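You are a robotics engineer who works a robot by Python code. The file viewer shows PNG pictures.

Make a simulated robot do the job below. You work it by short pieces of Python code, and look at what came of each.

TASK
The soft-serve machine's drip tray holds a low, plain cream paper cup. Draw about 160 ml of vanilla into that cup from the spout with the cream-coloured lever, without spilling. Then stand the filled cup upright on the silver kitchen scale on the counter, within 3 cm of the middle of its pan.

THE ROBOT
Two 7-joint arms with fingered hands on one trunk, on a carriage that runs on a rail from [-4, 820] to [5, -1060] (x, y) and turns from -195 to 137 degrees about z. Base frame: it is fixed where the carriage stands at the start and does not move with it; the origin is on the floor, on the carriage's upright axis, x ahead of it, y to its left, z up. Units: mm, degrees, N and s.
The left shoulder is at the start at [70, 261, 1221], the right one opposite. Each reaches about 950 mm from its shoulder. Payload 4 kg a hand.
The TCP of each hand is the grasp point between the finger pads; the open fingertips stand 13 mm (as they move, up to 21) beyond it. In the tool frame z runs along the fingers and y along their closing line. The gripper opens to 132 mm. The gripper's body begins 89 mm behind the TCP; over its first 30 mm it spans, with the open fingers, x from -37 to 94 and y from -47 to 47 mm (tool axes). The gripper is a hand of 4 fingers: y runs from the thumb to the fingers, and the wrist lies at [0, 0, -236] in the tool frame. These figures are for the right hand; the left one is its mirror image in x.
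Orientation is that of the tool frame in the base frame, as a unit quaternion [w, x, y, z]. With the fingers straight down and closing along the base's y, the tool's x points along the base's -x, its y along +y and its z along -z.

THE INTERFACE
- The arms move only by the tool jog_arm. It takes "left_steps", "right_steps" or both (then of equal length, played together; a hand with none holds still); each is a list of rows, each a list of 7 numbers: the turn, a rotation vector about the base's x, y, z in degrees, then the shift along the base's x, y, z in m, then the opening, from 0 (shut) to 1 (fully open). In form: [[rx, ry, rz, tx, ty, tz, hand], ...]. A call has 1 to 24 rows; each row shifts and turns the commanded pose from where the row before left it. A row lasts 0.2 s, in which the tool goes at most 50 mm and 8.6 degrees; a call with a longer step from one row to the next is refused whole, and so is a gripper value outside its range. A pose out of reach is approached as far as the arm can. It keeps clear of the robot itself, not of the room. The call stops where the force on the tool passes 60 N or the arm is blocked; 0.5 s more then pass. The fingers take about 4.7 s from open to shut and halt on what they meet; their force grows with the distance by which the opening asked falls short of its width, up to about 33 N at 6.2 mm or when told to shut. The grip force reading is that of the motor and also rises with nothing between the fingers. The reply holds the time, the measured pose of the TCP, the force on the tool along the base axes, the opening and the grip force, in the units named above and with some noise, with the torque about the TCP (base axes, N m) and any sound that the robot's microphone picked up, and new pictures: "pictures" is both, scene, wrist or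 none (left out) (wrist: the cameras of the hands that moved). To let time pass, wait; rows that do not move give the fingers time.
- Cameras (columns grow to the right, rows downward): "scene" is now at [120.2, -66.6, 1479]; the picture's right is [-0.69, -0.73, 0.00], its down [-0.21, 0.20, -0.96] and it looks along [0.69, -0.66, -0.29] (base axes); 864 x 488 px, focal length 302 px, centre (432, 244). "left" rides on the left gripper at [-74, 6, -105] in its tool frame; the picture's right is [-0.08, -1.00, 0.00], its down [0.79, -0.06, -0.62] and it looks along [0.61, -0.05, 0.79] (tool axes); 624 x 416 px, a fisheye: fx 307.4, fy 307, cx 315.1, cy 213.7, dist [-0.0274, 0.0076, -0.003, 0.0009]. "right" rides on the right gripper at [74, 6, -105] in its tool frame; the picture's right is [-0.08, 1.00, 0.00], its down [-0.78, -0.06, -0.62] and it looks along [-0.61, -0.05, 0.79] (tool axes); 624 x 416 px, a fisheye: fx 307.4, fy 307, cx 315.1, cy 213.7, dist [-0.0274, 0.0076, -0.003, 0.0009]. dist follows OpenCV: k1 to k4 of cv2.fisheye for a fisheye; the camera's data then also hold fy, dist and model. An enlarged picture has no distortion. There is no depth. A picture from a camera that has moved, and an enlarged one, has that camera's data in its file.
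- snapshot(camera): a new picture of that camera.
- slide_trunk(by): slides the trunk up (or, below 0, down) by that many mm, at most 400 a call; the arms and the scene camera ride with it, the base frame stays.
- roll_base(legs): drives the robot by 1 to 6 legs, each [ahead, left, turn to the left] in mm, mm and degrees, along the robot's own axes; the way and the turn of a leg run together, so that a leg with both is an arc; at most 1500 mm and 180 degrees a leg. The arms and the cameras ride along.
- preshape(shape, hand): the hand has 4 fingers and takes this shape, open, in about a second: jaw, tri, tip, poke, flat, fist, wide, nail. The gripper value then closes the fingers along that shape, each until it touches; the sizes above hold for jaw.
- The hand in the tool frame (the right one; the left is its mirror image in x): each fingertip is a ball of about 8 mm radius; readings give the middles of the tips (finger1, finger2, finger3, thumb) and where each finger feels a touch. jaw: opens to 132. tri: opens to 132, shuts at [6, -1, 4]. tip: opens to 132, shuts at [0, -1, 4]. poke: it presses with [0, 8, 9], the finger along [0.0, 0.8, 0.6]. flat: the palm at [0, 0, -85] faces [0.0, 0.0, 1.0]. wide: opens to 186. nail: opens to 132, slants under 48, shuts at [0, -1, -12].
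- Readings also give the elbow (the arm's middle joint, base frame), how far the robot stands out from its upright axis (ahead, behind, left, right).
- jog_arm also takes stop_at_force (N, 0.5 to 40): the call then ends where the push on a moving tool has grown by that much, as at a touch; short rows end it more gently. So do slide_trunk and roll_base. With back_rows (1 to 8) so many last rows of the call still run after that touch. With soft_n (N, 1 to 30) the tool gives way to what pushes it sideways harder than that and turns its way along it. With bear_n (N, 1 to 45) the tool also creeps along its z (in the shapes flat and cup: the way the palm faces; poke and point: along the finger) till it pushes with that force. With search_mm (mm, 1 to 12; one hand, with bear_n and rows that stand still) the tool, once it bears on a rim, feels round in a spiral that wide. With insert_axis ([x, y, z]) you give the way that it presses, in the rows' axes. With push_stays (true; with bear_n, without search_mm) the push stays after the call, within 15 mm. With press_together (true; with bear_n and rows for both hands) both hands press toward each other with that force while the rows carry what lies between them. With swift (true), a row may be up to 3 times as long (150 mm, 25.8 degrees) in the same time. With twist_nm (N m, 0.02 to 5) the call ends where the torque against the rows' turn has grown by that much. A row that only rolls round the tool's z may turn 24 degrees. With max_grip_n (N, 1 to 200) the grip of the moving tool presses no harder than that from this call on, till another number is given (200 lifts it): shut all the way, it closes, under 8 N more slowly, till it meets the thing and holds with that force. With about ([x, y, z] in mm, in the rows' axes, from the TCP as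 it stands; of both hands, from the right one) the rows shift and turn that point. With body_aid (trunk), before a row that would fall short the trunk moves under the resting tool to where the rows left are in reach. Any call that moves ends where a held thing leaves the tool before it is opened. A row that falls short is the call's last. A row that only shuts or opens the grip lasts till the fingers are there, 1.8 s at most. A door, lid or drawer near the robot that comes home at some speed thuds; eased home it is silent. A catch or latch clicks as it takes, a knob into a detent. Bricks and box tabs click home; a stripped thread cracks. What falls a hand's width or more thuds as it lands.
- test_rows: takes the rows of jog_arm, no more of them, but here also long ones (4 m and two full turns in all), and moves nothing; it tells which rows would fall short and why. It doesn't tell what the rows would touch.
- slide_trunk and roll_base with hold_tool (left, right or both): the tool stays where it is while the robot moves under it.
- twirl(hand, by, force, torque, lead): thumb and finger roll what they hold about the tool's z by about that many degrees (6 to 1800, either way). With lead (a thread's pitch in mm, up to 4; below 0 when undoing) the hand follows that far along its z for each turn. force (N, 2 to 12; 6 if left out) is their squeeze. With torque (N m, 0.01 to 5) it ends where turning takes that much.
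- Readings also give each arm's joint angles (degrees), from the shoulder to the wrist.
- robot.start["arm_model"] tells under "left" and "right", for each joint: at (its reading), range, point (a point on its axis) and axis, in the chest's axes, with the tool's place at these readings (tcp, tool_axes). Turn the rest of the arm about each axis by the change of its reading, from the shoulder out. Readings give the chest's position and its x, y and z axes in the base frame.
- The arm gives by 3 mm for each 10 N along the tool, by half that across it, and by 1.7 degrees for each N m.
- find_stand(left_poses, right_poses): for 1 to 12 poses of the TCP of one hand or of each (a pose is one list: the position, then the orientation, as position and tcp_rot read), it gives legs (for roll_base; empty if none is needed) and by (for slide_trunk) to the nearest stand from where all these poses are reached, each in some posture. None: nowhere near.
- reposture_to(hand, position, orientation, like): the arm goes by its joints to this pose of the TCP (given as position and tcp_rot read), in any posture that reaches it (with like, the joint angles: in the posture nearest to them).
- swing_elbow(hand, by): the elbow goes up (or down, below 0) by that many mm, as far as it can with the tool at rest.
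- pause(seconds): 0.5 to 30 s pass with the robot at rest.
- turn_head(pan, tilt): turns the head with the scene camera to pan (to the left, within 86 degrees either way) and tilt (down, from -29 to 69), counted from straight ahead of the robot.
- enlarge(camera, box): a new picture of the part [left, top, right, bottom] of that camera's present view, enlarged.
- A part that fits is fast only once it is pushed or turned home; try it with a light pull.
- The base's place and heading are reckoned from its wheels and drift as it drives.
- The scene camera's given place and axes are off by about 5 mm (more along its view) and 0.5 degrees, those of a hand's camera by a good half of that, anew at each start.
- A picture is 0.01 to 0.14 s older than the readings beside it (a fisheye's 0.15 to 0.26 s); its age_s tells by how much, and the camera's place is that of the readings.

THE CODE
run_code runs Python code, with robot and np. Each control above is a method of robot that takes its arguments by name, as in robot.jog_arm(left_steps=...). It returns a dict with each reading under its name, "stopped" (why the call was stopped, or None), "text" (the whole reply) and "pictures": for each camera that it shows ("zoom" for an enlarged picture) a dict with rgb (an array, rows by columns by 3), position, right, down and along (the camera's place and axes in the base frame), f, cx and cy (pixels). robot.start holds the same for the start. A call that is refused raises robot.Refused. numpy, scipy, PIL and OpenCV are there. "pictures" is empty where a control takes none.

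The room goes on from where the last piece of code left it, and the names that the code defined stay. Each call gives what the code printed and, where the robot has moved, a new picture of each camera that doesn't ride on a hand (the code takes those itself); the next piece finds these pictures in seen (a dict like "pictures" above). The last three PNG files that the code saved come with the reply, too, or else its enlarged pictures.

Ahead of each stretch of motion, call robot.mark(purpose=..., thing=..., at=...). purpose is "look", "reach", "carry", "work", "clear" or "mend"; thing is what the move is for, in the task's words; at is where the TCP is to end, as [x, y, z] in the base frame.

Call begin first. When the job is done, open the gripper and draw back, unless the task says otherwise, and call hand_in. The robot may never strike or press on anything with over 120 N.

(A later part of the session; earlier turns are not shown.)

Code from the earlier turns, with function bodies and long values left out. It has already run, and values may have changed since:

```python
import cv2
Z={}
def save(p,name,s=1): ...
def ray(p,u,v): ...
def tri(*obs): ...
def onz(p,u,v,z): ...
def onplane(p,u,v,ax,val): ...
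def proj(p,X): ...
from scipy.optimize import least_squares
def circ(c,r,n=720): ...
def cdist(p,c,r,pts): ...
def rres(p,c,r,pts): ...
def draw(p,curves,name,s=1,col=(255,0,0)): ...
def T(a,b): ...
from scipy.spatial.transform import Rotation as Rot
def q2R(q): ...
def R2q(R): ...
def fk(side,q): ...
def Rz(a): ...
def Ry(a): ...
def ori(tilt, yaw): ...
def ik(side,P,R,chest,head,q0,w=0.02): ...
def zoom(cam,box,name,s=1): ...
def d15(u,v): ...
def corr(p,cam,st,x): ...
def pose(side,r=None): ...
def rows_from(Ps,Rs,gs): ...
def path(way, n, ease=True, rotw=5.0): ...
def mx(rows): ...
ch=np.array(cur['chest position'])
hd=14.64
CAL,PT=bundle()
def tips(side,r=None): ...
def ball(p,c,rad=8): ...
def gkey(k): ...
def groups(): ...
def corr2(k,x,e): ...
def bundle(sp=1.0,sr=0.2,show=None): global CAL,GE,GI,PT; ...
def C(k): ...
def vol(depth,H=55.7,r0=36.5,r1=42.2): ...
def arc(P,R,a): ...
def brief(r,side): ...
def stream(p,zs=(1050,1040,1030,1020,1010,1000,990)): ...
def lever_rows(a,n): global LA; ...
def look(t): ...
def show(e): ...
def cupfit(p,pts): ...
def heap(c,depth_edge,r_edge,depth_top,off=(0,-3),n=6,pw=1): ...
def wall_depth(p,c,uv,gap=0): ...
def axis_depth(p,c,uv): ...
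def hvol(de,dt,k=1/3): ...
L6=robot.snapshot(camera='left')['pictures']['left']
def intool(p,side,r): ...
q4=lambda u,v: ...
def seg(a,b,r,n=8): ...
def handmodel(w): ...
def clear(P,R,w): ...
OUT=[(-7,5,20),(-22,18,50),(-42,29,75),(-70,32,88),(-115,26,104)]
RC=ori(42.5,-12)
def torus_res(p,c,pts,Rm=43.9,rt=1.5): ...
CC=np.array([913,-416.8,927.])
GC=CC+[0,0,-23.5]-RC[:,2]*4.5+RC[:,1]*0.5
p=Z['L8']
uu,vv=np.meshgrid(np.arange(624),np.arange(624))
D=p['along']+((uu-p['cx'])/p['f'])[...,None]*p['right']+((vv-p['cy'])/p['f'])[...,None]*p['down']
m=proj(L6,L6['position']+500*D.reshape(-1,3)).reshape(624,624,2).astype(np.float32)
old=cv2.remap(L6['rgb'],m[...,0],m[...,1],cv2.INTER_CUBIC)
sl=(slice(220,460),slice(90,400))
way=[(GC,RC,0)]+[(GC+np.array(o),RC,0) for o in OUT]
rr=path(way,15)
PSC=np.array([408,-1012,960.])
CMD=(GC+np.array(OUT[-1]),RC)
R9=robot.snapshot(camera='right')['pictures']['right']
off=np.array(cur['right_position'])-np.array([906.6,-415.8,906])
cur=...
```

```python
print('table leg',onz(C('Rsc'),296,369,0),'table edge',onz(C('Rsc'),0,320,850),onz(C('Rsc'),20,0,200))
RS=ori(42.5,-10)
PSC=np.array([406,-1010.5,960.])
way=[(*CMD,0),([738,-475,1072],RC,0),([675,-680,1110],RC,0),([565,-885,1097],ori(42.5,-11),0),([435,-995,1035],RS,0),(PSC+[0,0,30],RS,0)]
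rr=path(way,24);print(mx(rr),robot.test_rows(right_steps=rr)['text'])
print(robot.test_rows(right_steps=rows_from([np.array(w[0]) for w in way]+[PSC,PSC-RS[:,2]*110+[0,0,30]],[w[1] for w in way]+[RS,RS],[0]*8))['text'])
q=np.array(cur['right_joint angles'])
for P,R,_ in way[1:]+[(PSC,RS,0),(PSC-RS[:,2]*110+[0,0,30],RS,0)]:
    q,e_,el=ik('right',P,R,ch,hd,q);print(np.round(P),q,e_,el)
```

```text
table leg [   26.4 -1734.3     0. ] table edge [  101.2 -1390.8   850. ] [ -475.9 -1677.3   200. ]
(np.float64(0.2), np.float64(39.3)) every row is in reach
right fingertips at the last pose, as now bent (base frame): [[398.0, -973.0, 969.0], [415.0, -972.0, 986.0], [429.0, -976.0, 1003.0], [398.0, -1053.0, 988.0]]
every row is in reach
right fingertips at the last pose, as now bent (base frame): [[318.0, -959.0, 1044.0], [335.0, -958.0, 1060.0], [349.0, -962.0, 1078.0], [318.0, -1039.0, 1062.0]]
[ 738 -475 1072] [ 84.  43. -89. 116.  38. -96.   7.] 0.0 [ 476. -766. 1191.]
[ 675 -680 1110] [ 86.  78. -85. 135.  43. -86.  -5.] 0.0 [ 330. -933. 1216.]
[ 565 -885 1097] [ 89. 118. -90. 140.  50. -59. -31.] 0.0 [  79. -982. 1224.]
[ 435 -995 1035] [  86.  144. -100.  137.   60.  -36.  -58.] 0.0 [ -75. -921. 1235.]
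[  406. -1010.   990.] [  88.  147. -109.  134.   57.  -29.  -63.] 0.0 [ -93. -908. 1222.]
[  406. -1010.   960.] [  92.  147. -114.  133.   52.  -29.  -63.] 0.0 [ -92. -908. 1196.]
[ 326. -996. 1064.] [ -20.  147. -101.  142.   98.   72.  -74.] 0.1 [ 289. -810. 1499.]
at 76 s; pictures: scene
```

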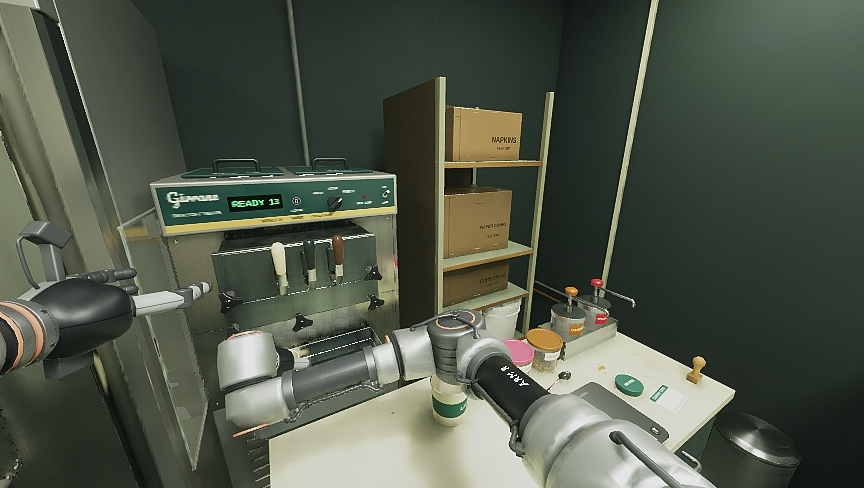

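```python
RU=ori(42.5,22);PU=np.array([746,-470,1100.])
rr=path([(*CMD,0),([765,-412,1048],ori(42.5,0),0),(PU,RU,0)],10);print(mx(rr),robot.test_rows(right_steps=rr)['text'])
PSC=np.array([408,-1008.6,960.])
az=lambda P:np.degrees(np.arctan2(P[1]+377.8,P[0]-1.1))
turn=az(PSC)-az(PU);print(turn)
robot.mark(purpose='carry',thing='filled cup',at=PSC.tolist())
cur=robot.jog_arm(right_steps=rr,max_grip_n=4.5);brief(cur,'right')
if cur['stopped'] is None and 60<cur['right_opening']<72:
    cur=robot.roll_base(legs=[[0,0,float(turn)]]);print(cur['text'])
R10=robot.snapshot(camera='right')['pictures']['right'];save(R10,'R10.png',2)
```

```text
(np.float64(4.3), np.float64(18.9)) every row is in reach
right fingertips at the last pose, as now bent (base frame): [[719.0, -441.0, 1079.0], [733.0, -431.0, 1096.0], [747.0, -428.0, 1113.0], [761.0, -509.0, 1098.0]]
-50.11990443514969
t 78.2 None P [742.6, -470.5, 1100.8] F [0.6, 0.2, -0.9] M [0.0, -0.01, -0.02] open 63.7 grip 4.5 {'right_touch': [[21.3, 30.1, 7.1], [-0.8, 33.0, 4.6], [-22.1, 32.0, 3.8], [-0.7, -36.4, 2.6]]}
time: 81.0
left_position: [506.0, -782.4, 1300.1]
left_tcp_rot: [0.507, 0.461, 0.622, -0.378]
left_wrist_force: [0.2, 0.2, 0.2]
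left_wrist_torque: [0.02, 0.03, 0.01]
left_opening: 78.0
left_finger_force: 0.1
left_shape: jaw
left_fingertips: [[-23.5, 46.3, 4.9], [-0.3, 47.3, 4.6], [23.1, 46.6, 4.9], [0.3, -48.8, 3.8]]
left_joint angles: [116.3, 28.4, -93.4, 103.6, -131.7, 38.4, -20.9]
left_elbow: [544.1, -245.5, 1372.6]
right_position: [426.7, -991.7, 1101.0]
right_tcp_rot: [0.393, 0.208, 0.891, -0.092]
right_wrist_force: [-0.3, 0.1, 0.0]
right_wrist_torque: [0.0, 0.02, 0.04]
right_opening: 63.7
right_finger_force: 4.8
right_shape: jaw
right_fingertips: [[23.1, 36.3, 4.9], [-0.2, 40.9, 6.0], [-22.5, 39.3, 4.9], [0.0, -42.9, 2.8]]
right_touch: [[21.1, 30.5, 7.0], [-0.8, 33.2, 4.7], [-21.9, 32.7, 2.7], [-0.2, -36.1, 2.2]]
right_joint angles: [86.1, 56.7, -86.5, 119.8, 46.6, -66.3, -25.6]
right_elbow: [-55.5, -1008.5, 1212.6]
trunk travel left (down, up): [-702.0, 238.0]
robot x, y, heading: [5.6, -376.5, -33.5]
stands out: [722.0, 886.0, 1237.0, 808.0]
chest position: [2.9, -377.2, 1224.5]
chest axes: [[0.8329, -0.5534, -0.0002], [0.5534, 0.8329, -0.0004], [0.0004, 0.0002, 1.0]]
head pan, tilt: [-43.5, 16.9]
at 81 s; pictures: scene, R10.png
```

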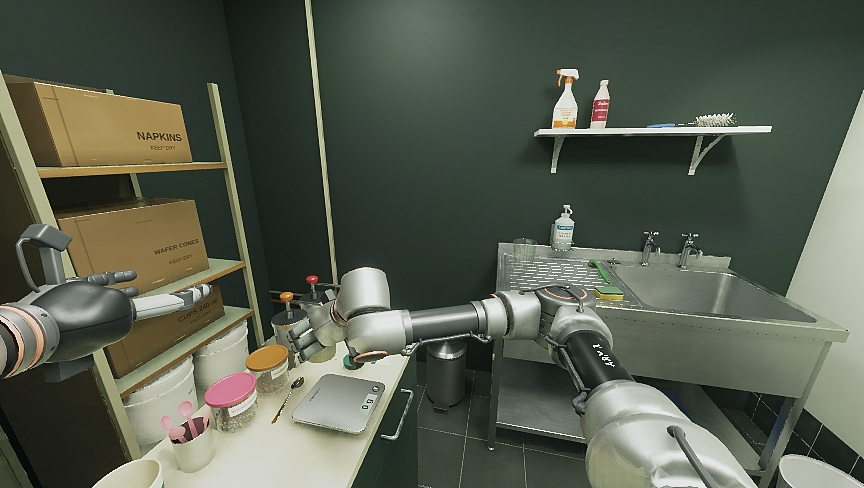

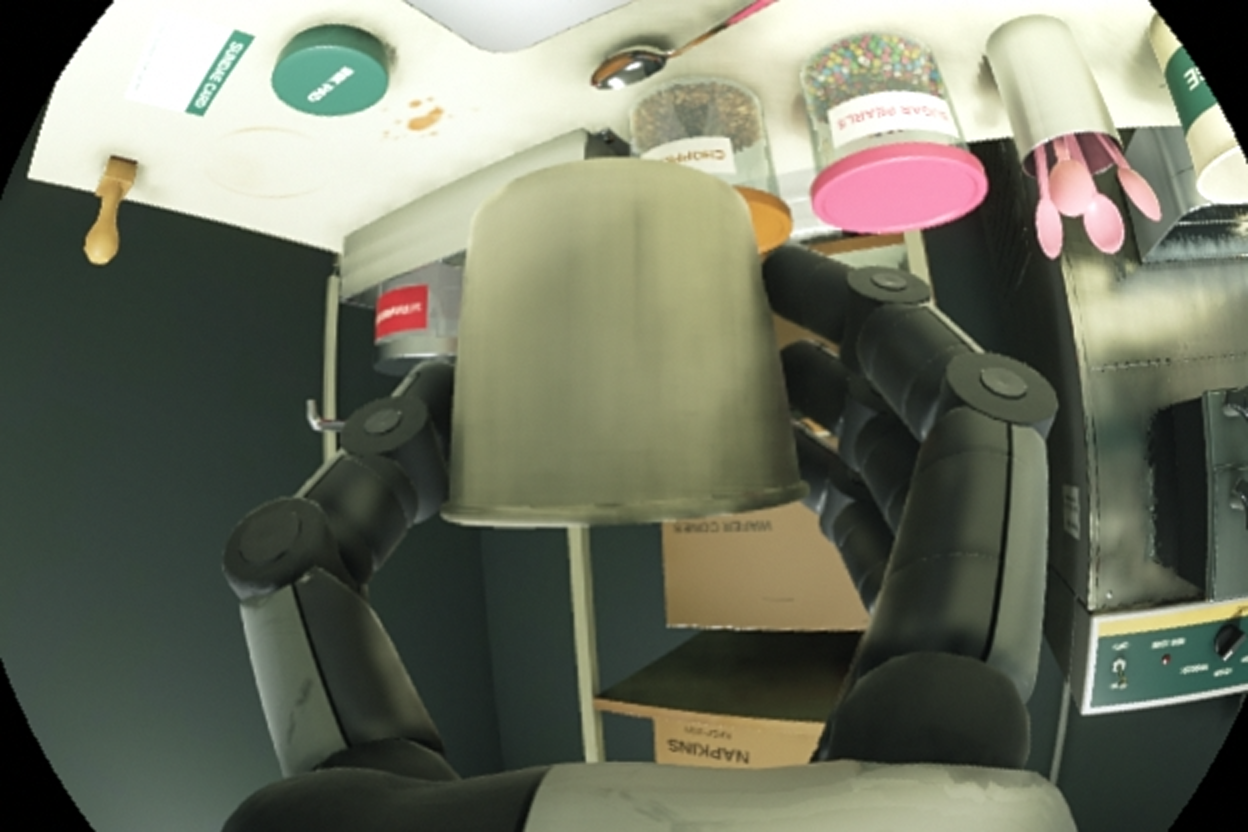

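```python
zoom('scene',[280,355,400,445],'sc10',1.5)
L10=robot.snapshot(camera='left')['pictures']['left']
print(proj(L10,[[405,-1013,920],[430,-995,1100]]))
save(L10,'L10.png',2)
zoom('scene',[280,290,360,375],'cup10',1.5)
```

```text
[[388.68443364 269.86065089]
 [404.01581834 208.82899574]]
at 81 s; pictures: sc10.png, L10.png, cup10.png
```

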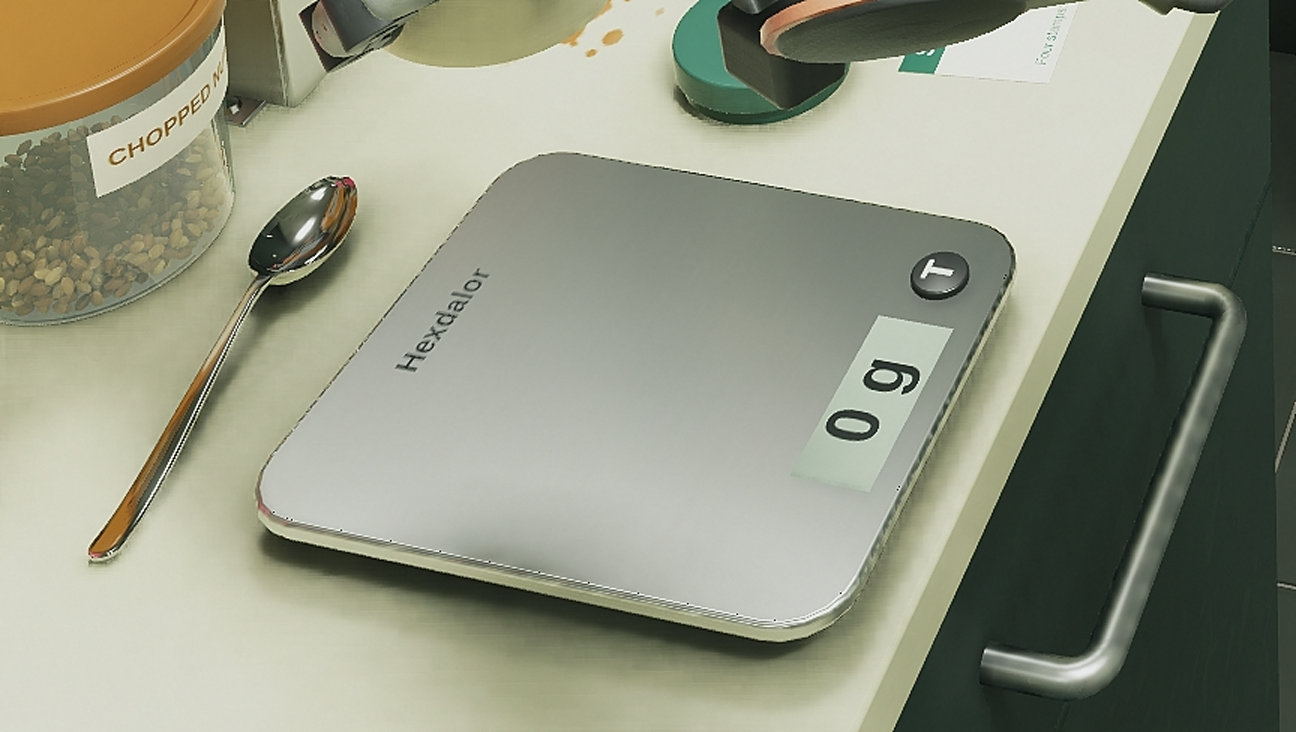

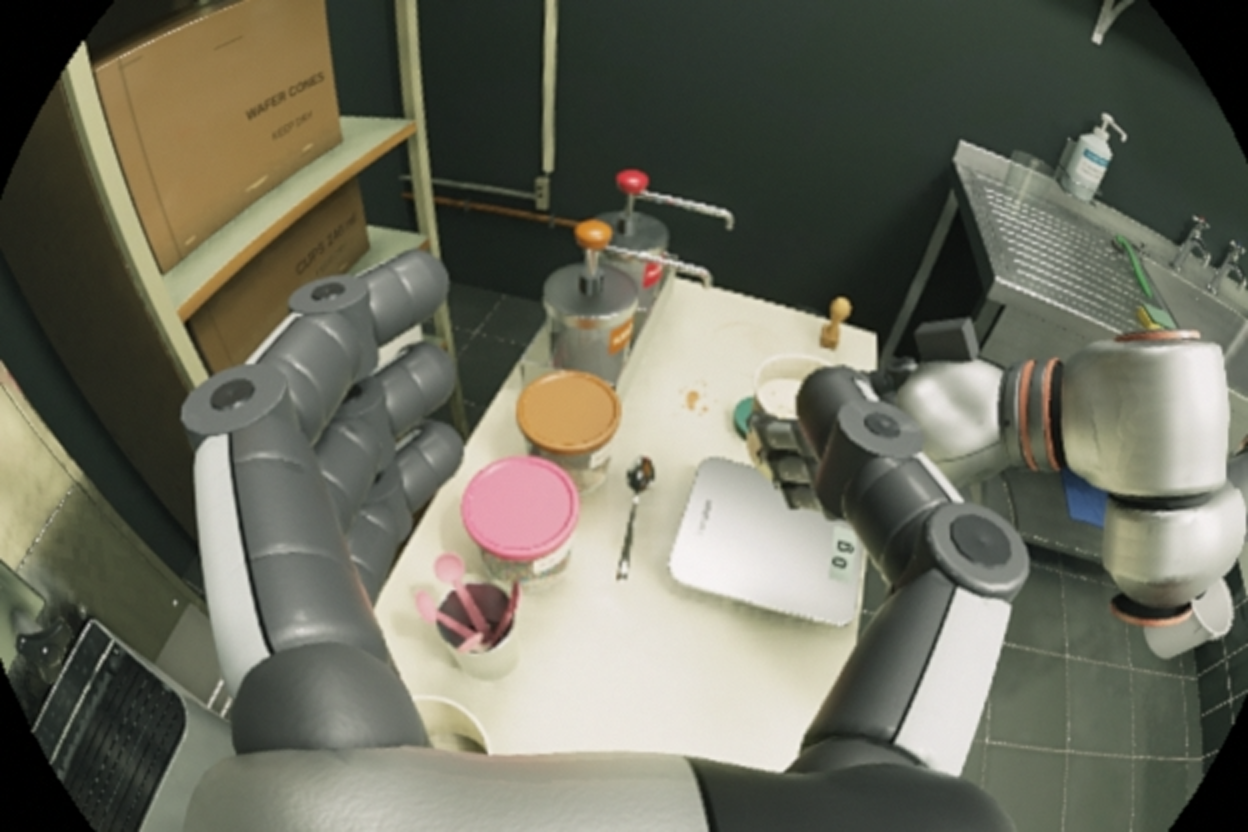

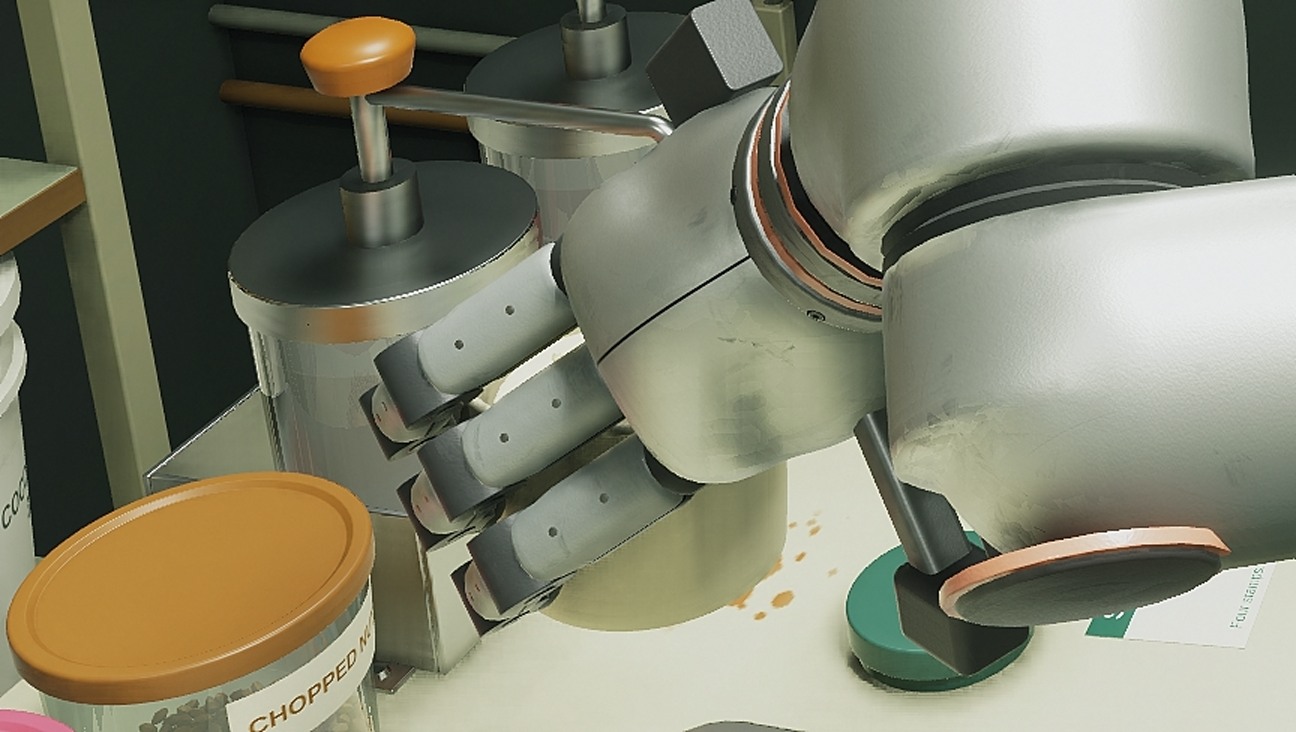

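```python
s10=corr(Z['sc10'],'scene',1,CAL);l10=corr(L10,'left',1,CAL)
zoom('left',[325,215,445,325],'Lsc10',1.5)
for z in [918,921,924]:
    E=[onz(s10,*d15(*uv),z) for uv in [(390,313),(940,410),(550,571),(770,186)]]
    print(z,E,'centre',(E[0][0]+E[1][0])/2,(E[2][1]+E[3][1])/2,'disp',onz(s10,*d15(791,474),z),onz(l10,828/2,579/2,z))
# cup pose in the hand: elliptic rim and base against outline points
r10=corr(R10,'right',1,CAL);Pn,Rn=pose('right');yaw=np.degrees(np.arctan2(Rn[1,2],Rn[0,2]));print('yaw',yaw,'tilt',np.degrees(np.arcsin(-Rn[2,2])))
def cupcurves(x,n=400):
    Rk=Rz(yaw)@Rot.from_euler('xy',x[3:5],degrees=True).as_matrix();t=np.linspace(0,2*np.pi,n);c=Pn+Rz(yaw)@x[:3]
    el=lambda r_,d,z:c+np.stack([(r_+d*x[7])*np.cos(t),(r_-d)*np.sin(t),np.full(n,z)],1)@Rk.T
    return el(44.6,x[5],22.),el(36.8,x[6],-40.)
top=np.array([(441,515),(500,524),(600,525),(700,517),(770,505),(808,490)])/2;bot=np.array([(470,228),(490,195),(540,168),(610,157),(680,165),(725,183),(750,212)])/2
def res(x):
    A,B=cupcurves(x,1500);A=proj(r10,A);B=proj(r10,B)
    return np.r_[[np.linalg.norm(A-q,axis=1).min() for q in top],[np.linalg.norm(B-q,axis=1).min() for q in bot],(x[7]-.5)*2,(x[0]-6)*.2]
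f=least_squares(res,[6,-2,1,0,2,7,4,.5]);print(f.x.round(1),f.fun.round(1))
draw(r10,cupcurves(f.x),'R10.png',2);print('lowest base z rel TCP',cupcurves(f.x)[1][:,2].min()-Pn[2],'base centre',cupcurves(f.x)[1].mean(0)-Pn)
```

```text
918 [array([  492.5, -1015.8,   918. ]), array([  316.7, -1018.9,   918. ]), array([ 396.6, -945.5,  918. ]), array([  405.9, -1091. ,   918. ])] centre 404.6 -1018.25 disp [ 348.3 -988.8  918. ] [ 349.2 -988.3  918. ]
921 [array([  490.2, -1013. ,   921. ]), array([  315.4, -1016.2,   921. ]), array([ 394.8, -943.1,  921. ]), array([  404. , -1087.8,   921. ])] centre 402.79999999999995 -1015.45 disp [ 346.8 -986.2  921. ] [ 350.  -986.5  921. ]
924 [array([  487.9, -1010.3,   924. ]), array([  314.1, -1013.4,   924. ]), array([ 393. , -940.7,  924. ]), array([  402.2, -1084.6,   924. ])] centre 401.0 -1012.65 disp [ 345.3 -983.5  924. ] [ 350.9 -984.6  924. ]
yaw -26.31561486181218 tilt 42.39150532986989
[10.3 -1.3  0.5  0.1  1.6  4.5  4.4  0.5] [0.1 0.3 0.5 0.3 0.7 0.  0.1 0.4 0.5 0.3 0.4 0.4 0.4 0.1 0.9]
lowest base z rel TCP -40.54369780379625 base centre [  7.82443551  -5.22265476 -39.46083403]
at 81 s; pictures: Lsc10.png, R10.png
```

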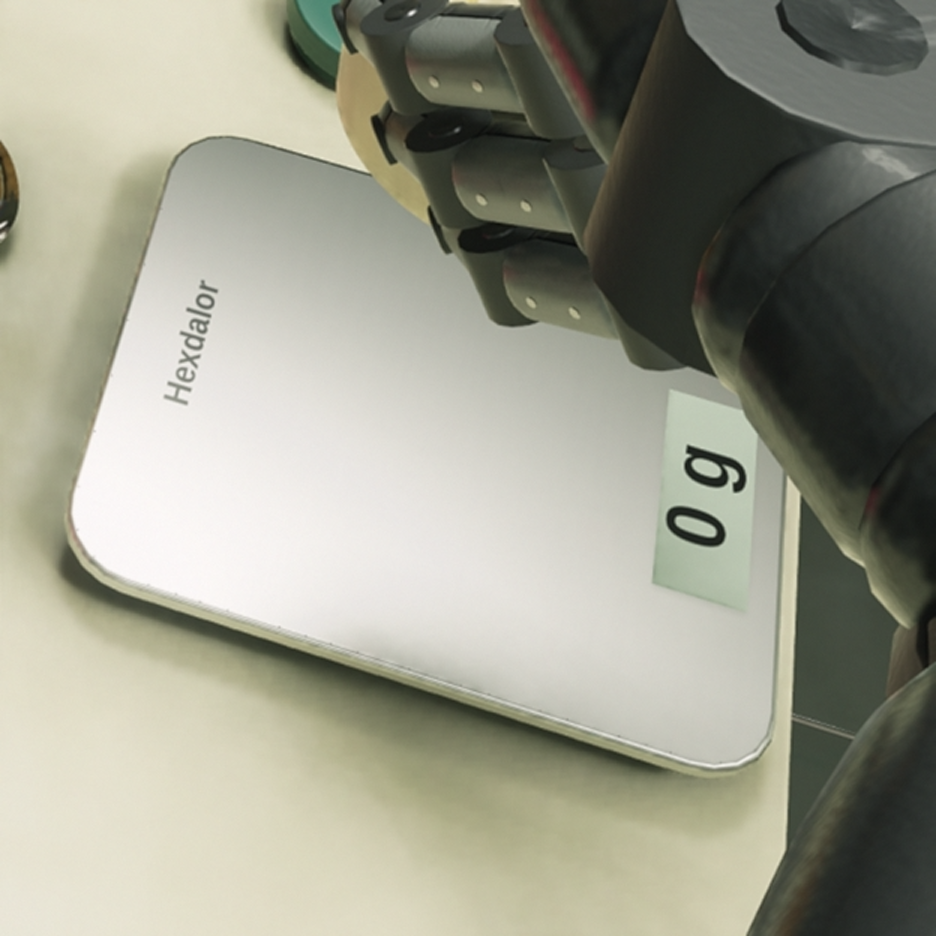

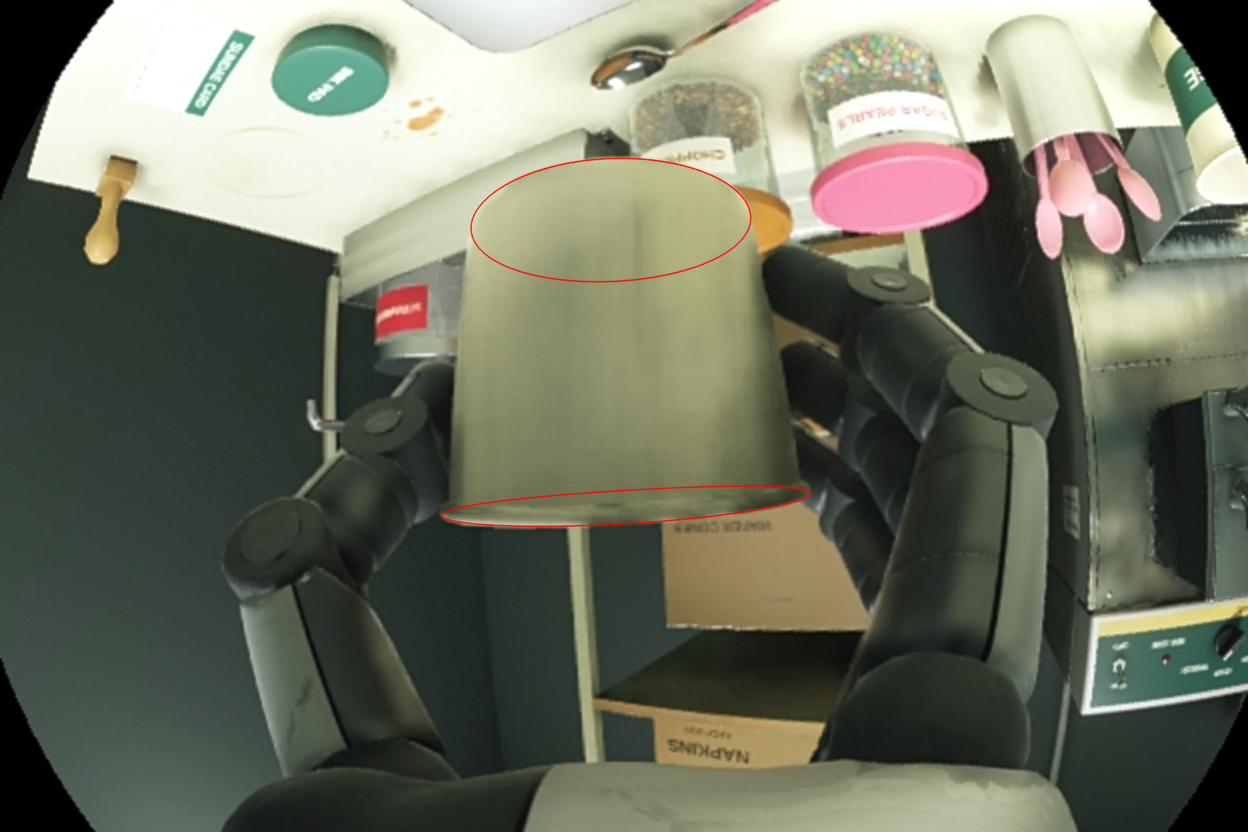

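```python
PSC=np.array([401.5,-1012,959.]);RS=ori(41.4,yaw)
rr=path([(Pn,Rn,0),(PSC+[3,2,55],RS,0),(PSC+[0,0,10],RS,0)],10);print(mx(rr),robot.test_rows(right_steps=rr)['text'])
robot.mark(purpose='carry',thing='filled cup',at=PSC.tolist())
cur=robot.jog_arm(right_steps=rr);brief(cur,'right')
if cur['stopped'] is None:
    cur=robot.jog_arm(right_steps=[[0,0,0,0,0,-.0018,0]]*8,stop_at_force=1.5);brief(cur,'right')
zoom('scene',[280,350,400,445],'sc11',1.5)
R11=robot.snapshot(camera='right')['pictures']['right'];save(R11,'R11.png',2)
```

```text
(np.float64(0.2), np.float64(17.4)) every row is in reach
right fingertips at the last pose, as now bent (base frame): [[408.0, -975.0, 948.0], [424.0, -978.0, 964.0], [436.0, -986.0, 982.0], [385.0, -1052.0, 966.0]]
t 83.4 None P [401.5, -1011.0, 966.5] F [0.1, 0.1, -1.1] M [0.0, -0.01, 0.01] open 63.7 grip 4.7 {'right_touch': [[21.2, 30.0, 7.4], [-1.0, 33.1, 5.0], [-22.1, 31.5, 2.7], [0.8, -36.0, 2.4]]}
t 85.5 stopped in row 8 (right hand): the force on the tool changed by as much as was asked; the commanded pose now lies on the row's line, as far along as the tool got P [400.5, -1011.9, 956.6] F [-0.1, -0.6, -0.5] M [0.01, -0.01, 0.02] open 63.7 grip 4.5 {'right_touch': [[21.2, 30.2, 7.4], [0.1, 33.2, 5.0], [-21.9, 31.7, 3.3], [-0.3, -36.7, 2.4]]}
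at 86 s; pictures: scene, sc11.png, R11.png
```

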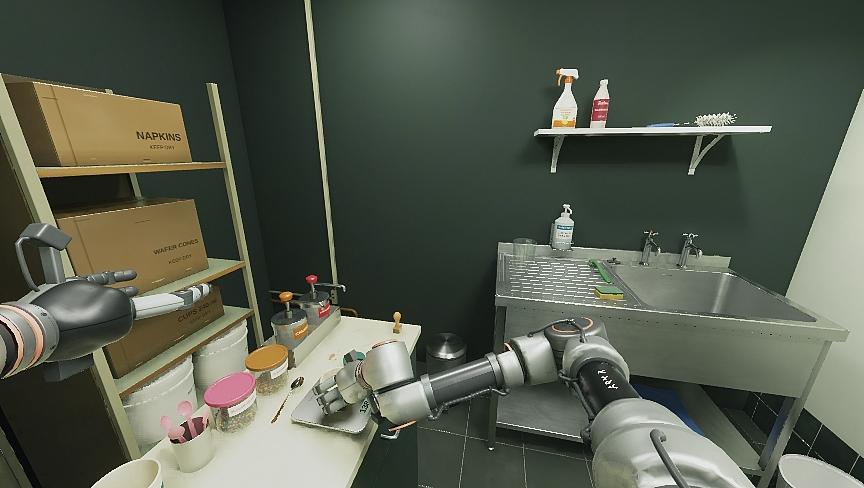

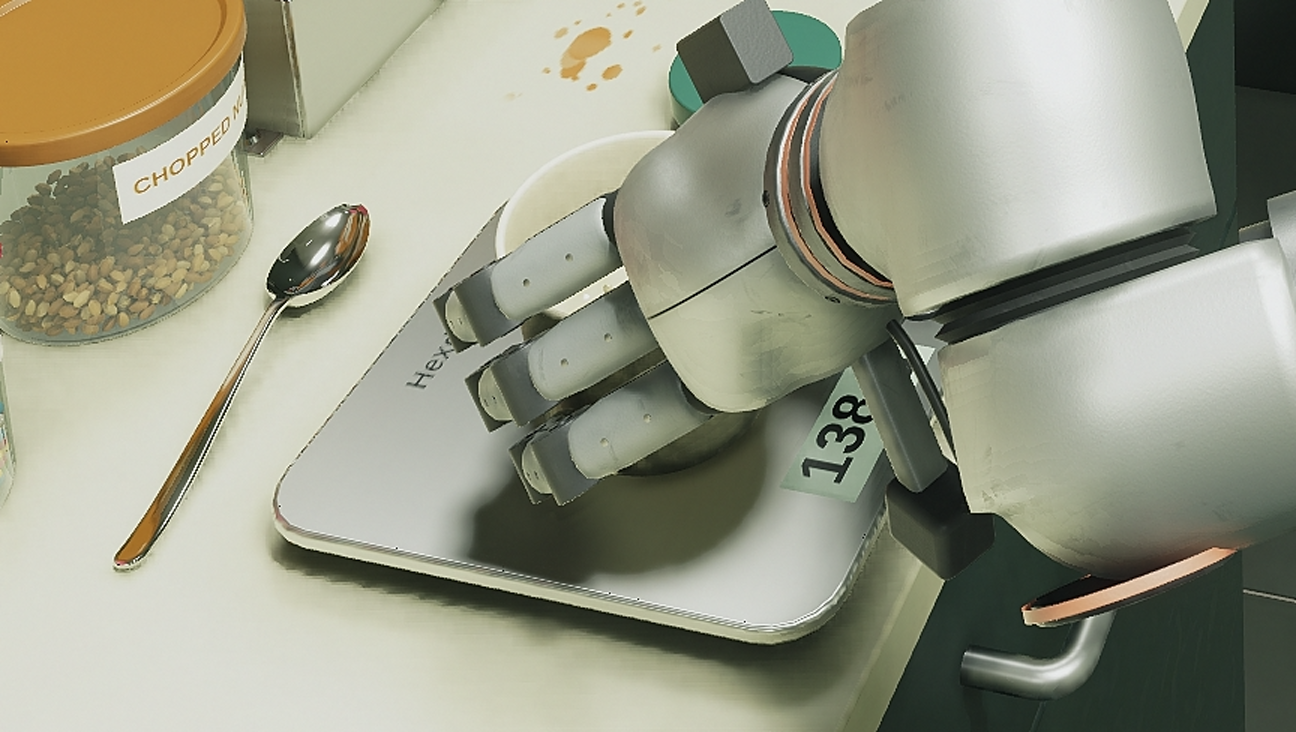

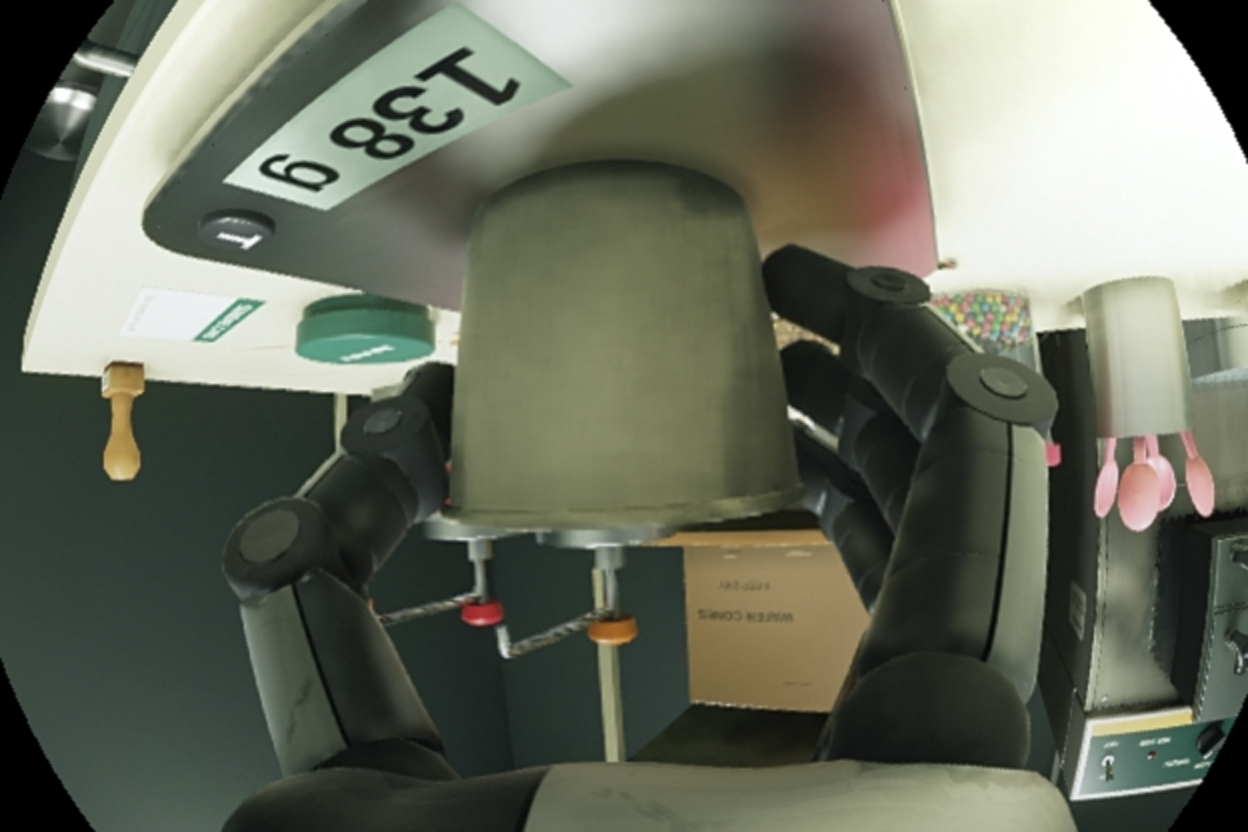

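```python
P0,R0_=pose('right');PE=np.array([340,-985,1115.])
rr=path([(P0,R0_,.9),(P0-R0_[:,2]*45+[0,0,25],R0_,.95),(PE,R0_,1)],10)
print(mx(rr),robot.test_rows(right_steps=rr)['text'])
robot.mark(purpose='clear',thing='filled cup',at=PE.tolist())
cur=robot.jog_arm(right_steps=[[0,0,0,0,0,0,.9]]);brief(cur,'right')
if cur['right_opening']<102:
    cur=robot.pause(seconds=1.5);brief(cur,'right')
if cur['right_opening']>=102:
    cur=robot.jog_arm(right_steps=rr);brief(cur,'right')
zoom('scene',[280,350,400,445],'sc12',1.5)
zoom('left',[325,205,445,325],'Lsc12',1.5)
```

```text
(np.float64(0.0), np.float64(21.9)) every row is in reach
right fingertips at the last pose, as now bent (base frame): [[347.0, -948.0, 1094.0], [363.0, -951.0, 1111.0], [375.0, -960.0, 1129.0], [325.0, -1025.0, 1113.0]]
t 87.3 None P [400.5, -1011.7, 956.5] F [-0.3, -0.2, -0.4] M [-0.02, -0.01, 0.01] open 118.4 grip 0.0 {'left_mean force': [0.26, 0.12, -0.14], 'right_mean force': [-0.01, 0.11, -0.01]}
t 89.9 None P [341.0, -985.7, 1115.4] F [-0.6, 0.0, -0.1] M [0.01, -0.02, 0.02] open 130.1 grip 0.0 {}
at 90 s; pictures: scene, sc12.png, Lsc12.png
```

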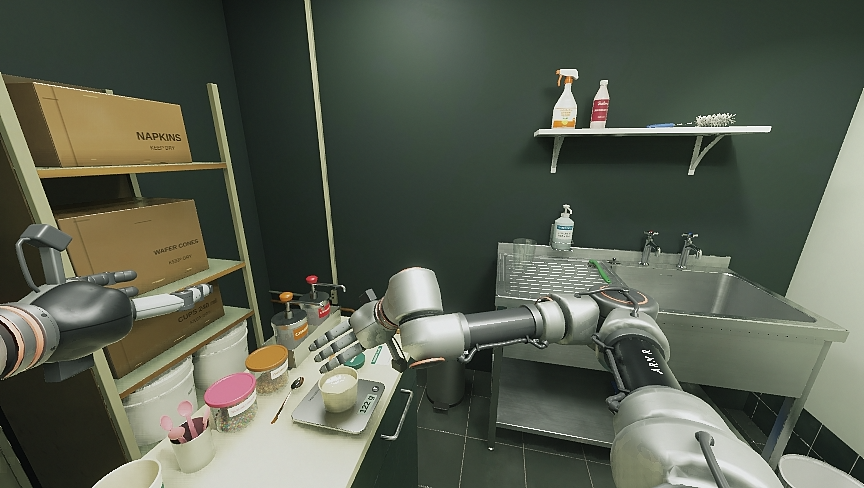

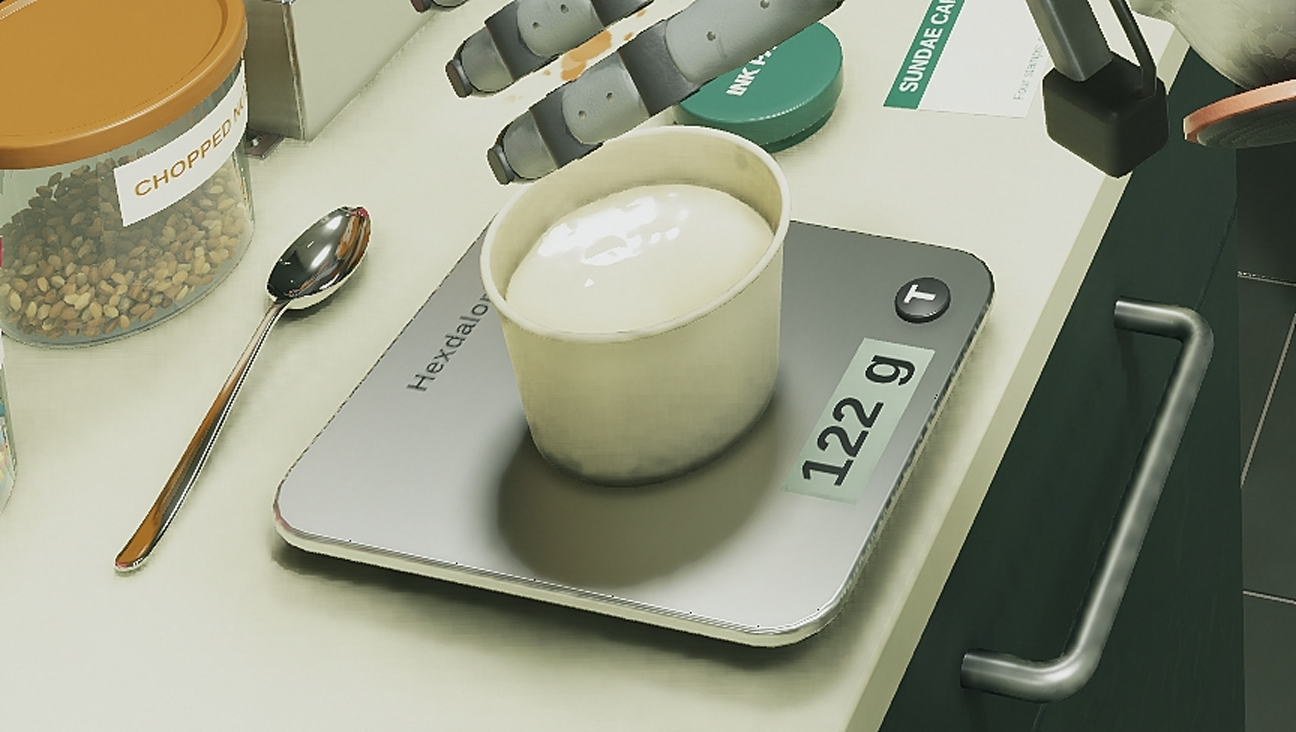

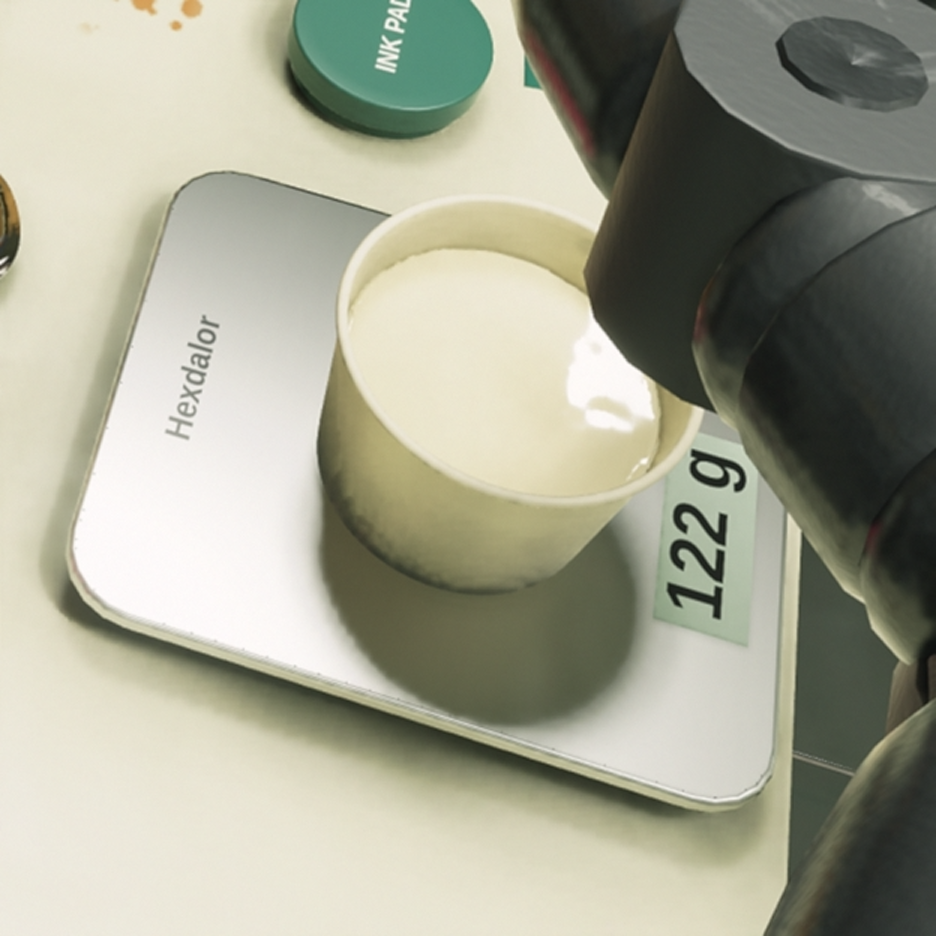

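```python
s12=corr(Z['sc12'],'scene',1,CAL)
rim=[d15(*p) for p in [(481,262),(791,205),(685,125),(595,343),(510,318),(700,317),(765,270),(755,142),(500,212)]]
f=least_squares(lambda x:torus_res(s12,np.array([x[0],x[1],979.]),rim,Rm=x[2]),[409,-1017,43.9],diff_step=1e-4);print('rim',f.x.round(1),f.fun.round(1))
E=[onz(s12,*d15(*uv),918) for uv in [(390,345),(922,420),(550,581),(880,235)]]
pc=np.array([(E[0][0]+E[1][0])/2,(E[2][1]+E[3][1])/2]);print('pan',pc,'offset',np.linalg.norm(pc-f.x[:2]))
c=np.array([*f.x[:2],979.]);dd=[wall_depth(s12,c,d15(*uv)) for uv in [(520,262),(565,216),(620,191),(670,184),(720,191),(760,215)]];print(dd,vol(np.mean(dd)))
l12=corr(Z['Lsc12'],'left',1,CAL)
rim=[d15(*p) for p in [(336,310),(470,195),(570,506),(380,226),(570,216),(390,433),(470,487),(660,477),(700,420)]]
f=least_squares(lambda x:torus_res(l12,np.array([x[0],x[1],979.]),rim,Rm=x[2]),[409,-1017,43.9],diff_step=1e-4);print('rim',f.x.round(1),f.fun.round(1))
c=np.array([*f.x[:2],979.]);dd=[wall_depth(l12,c,d15(*uv)) for uv in [(385,271),(420,254),(465,249),(520,259),(570,285)]];print(dd,vol(np.mean(dd)))
R12=robot.snapshot(camera='right')['pictures']['right'];save(R12['rgb'][::-1,::-1].copy(),'R12.png',2)
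L12=robot.snapshot(camera='left')['pictures']['left'];save(L12,'L12.png',2)
```

```text
rim [  402.3 -1013.7    43.2] [ 0.2 -0.3  0.   0.1 -0.1 -0.1  0.3  0.2 -0.2]
pan [  405.95 -1018.3 ] offset 5.907333895225538
[18.0, 17.1, 17.3, 18.1, 19.1, 20.5] 173.26540574266414
rim [  403.1 -1012.5    42.6] [ 0.3 -0.  -0.3  0.1 -0.5 -0.1 -0.3  0.1  0.4]
[18.6, 17.8, 18.0, 18.4, 19.5] 172.7036996254298
at 90 s; pictures: R12.png, L12.png
```

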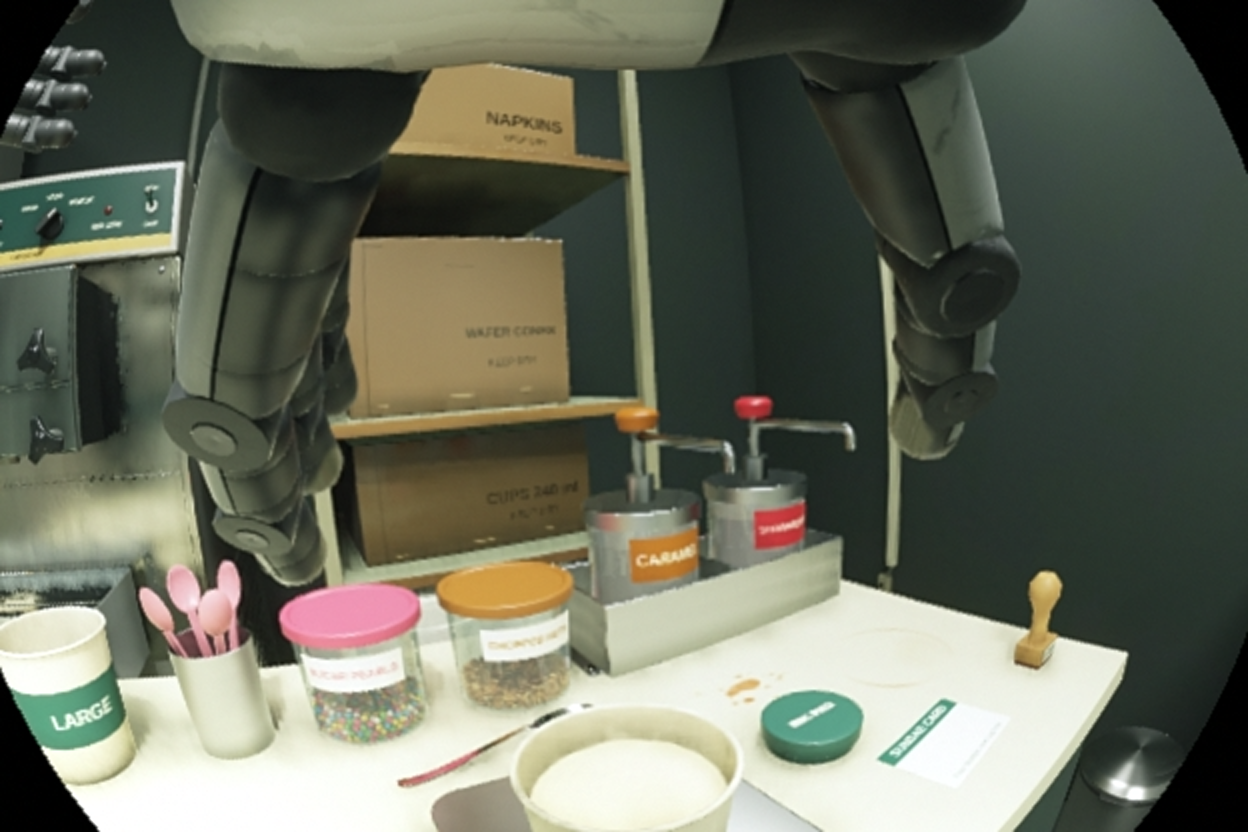

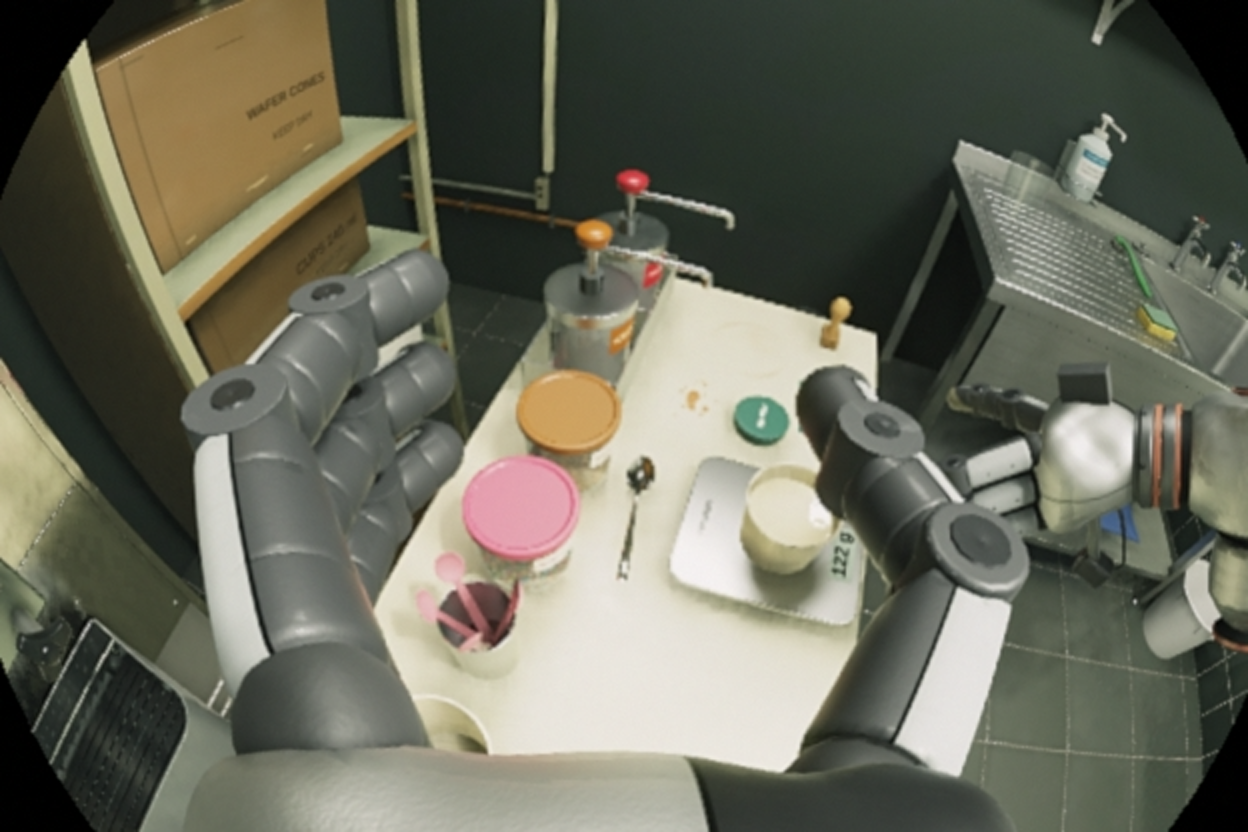

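Request:
hand_in()

```text
Handed in.
```

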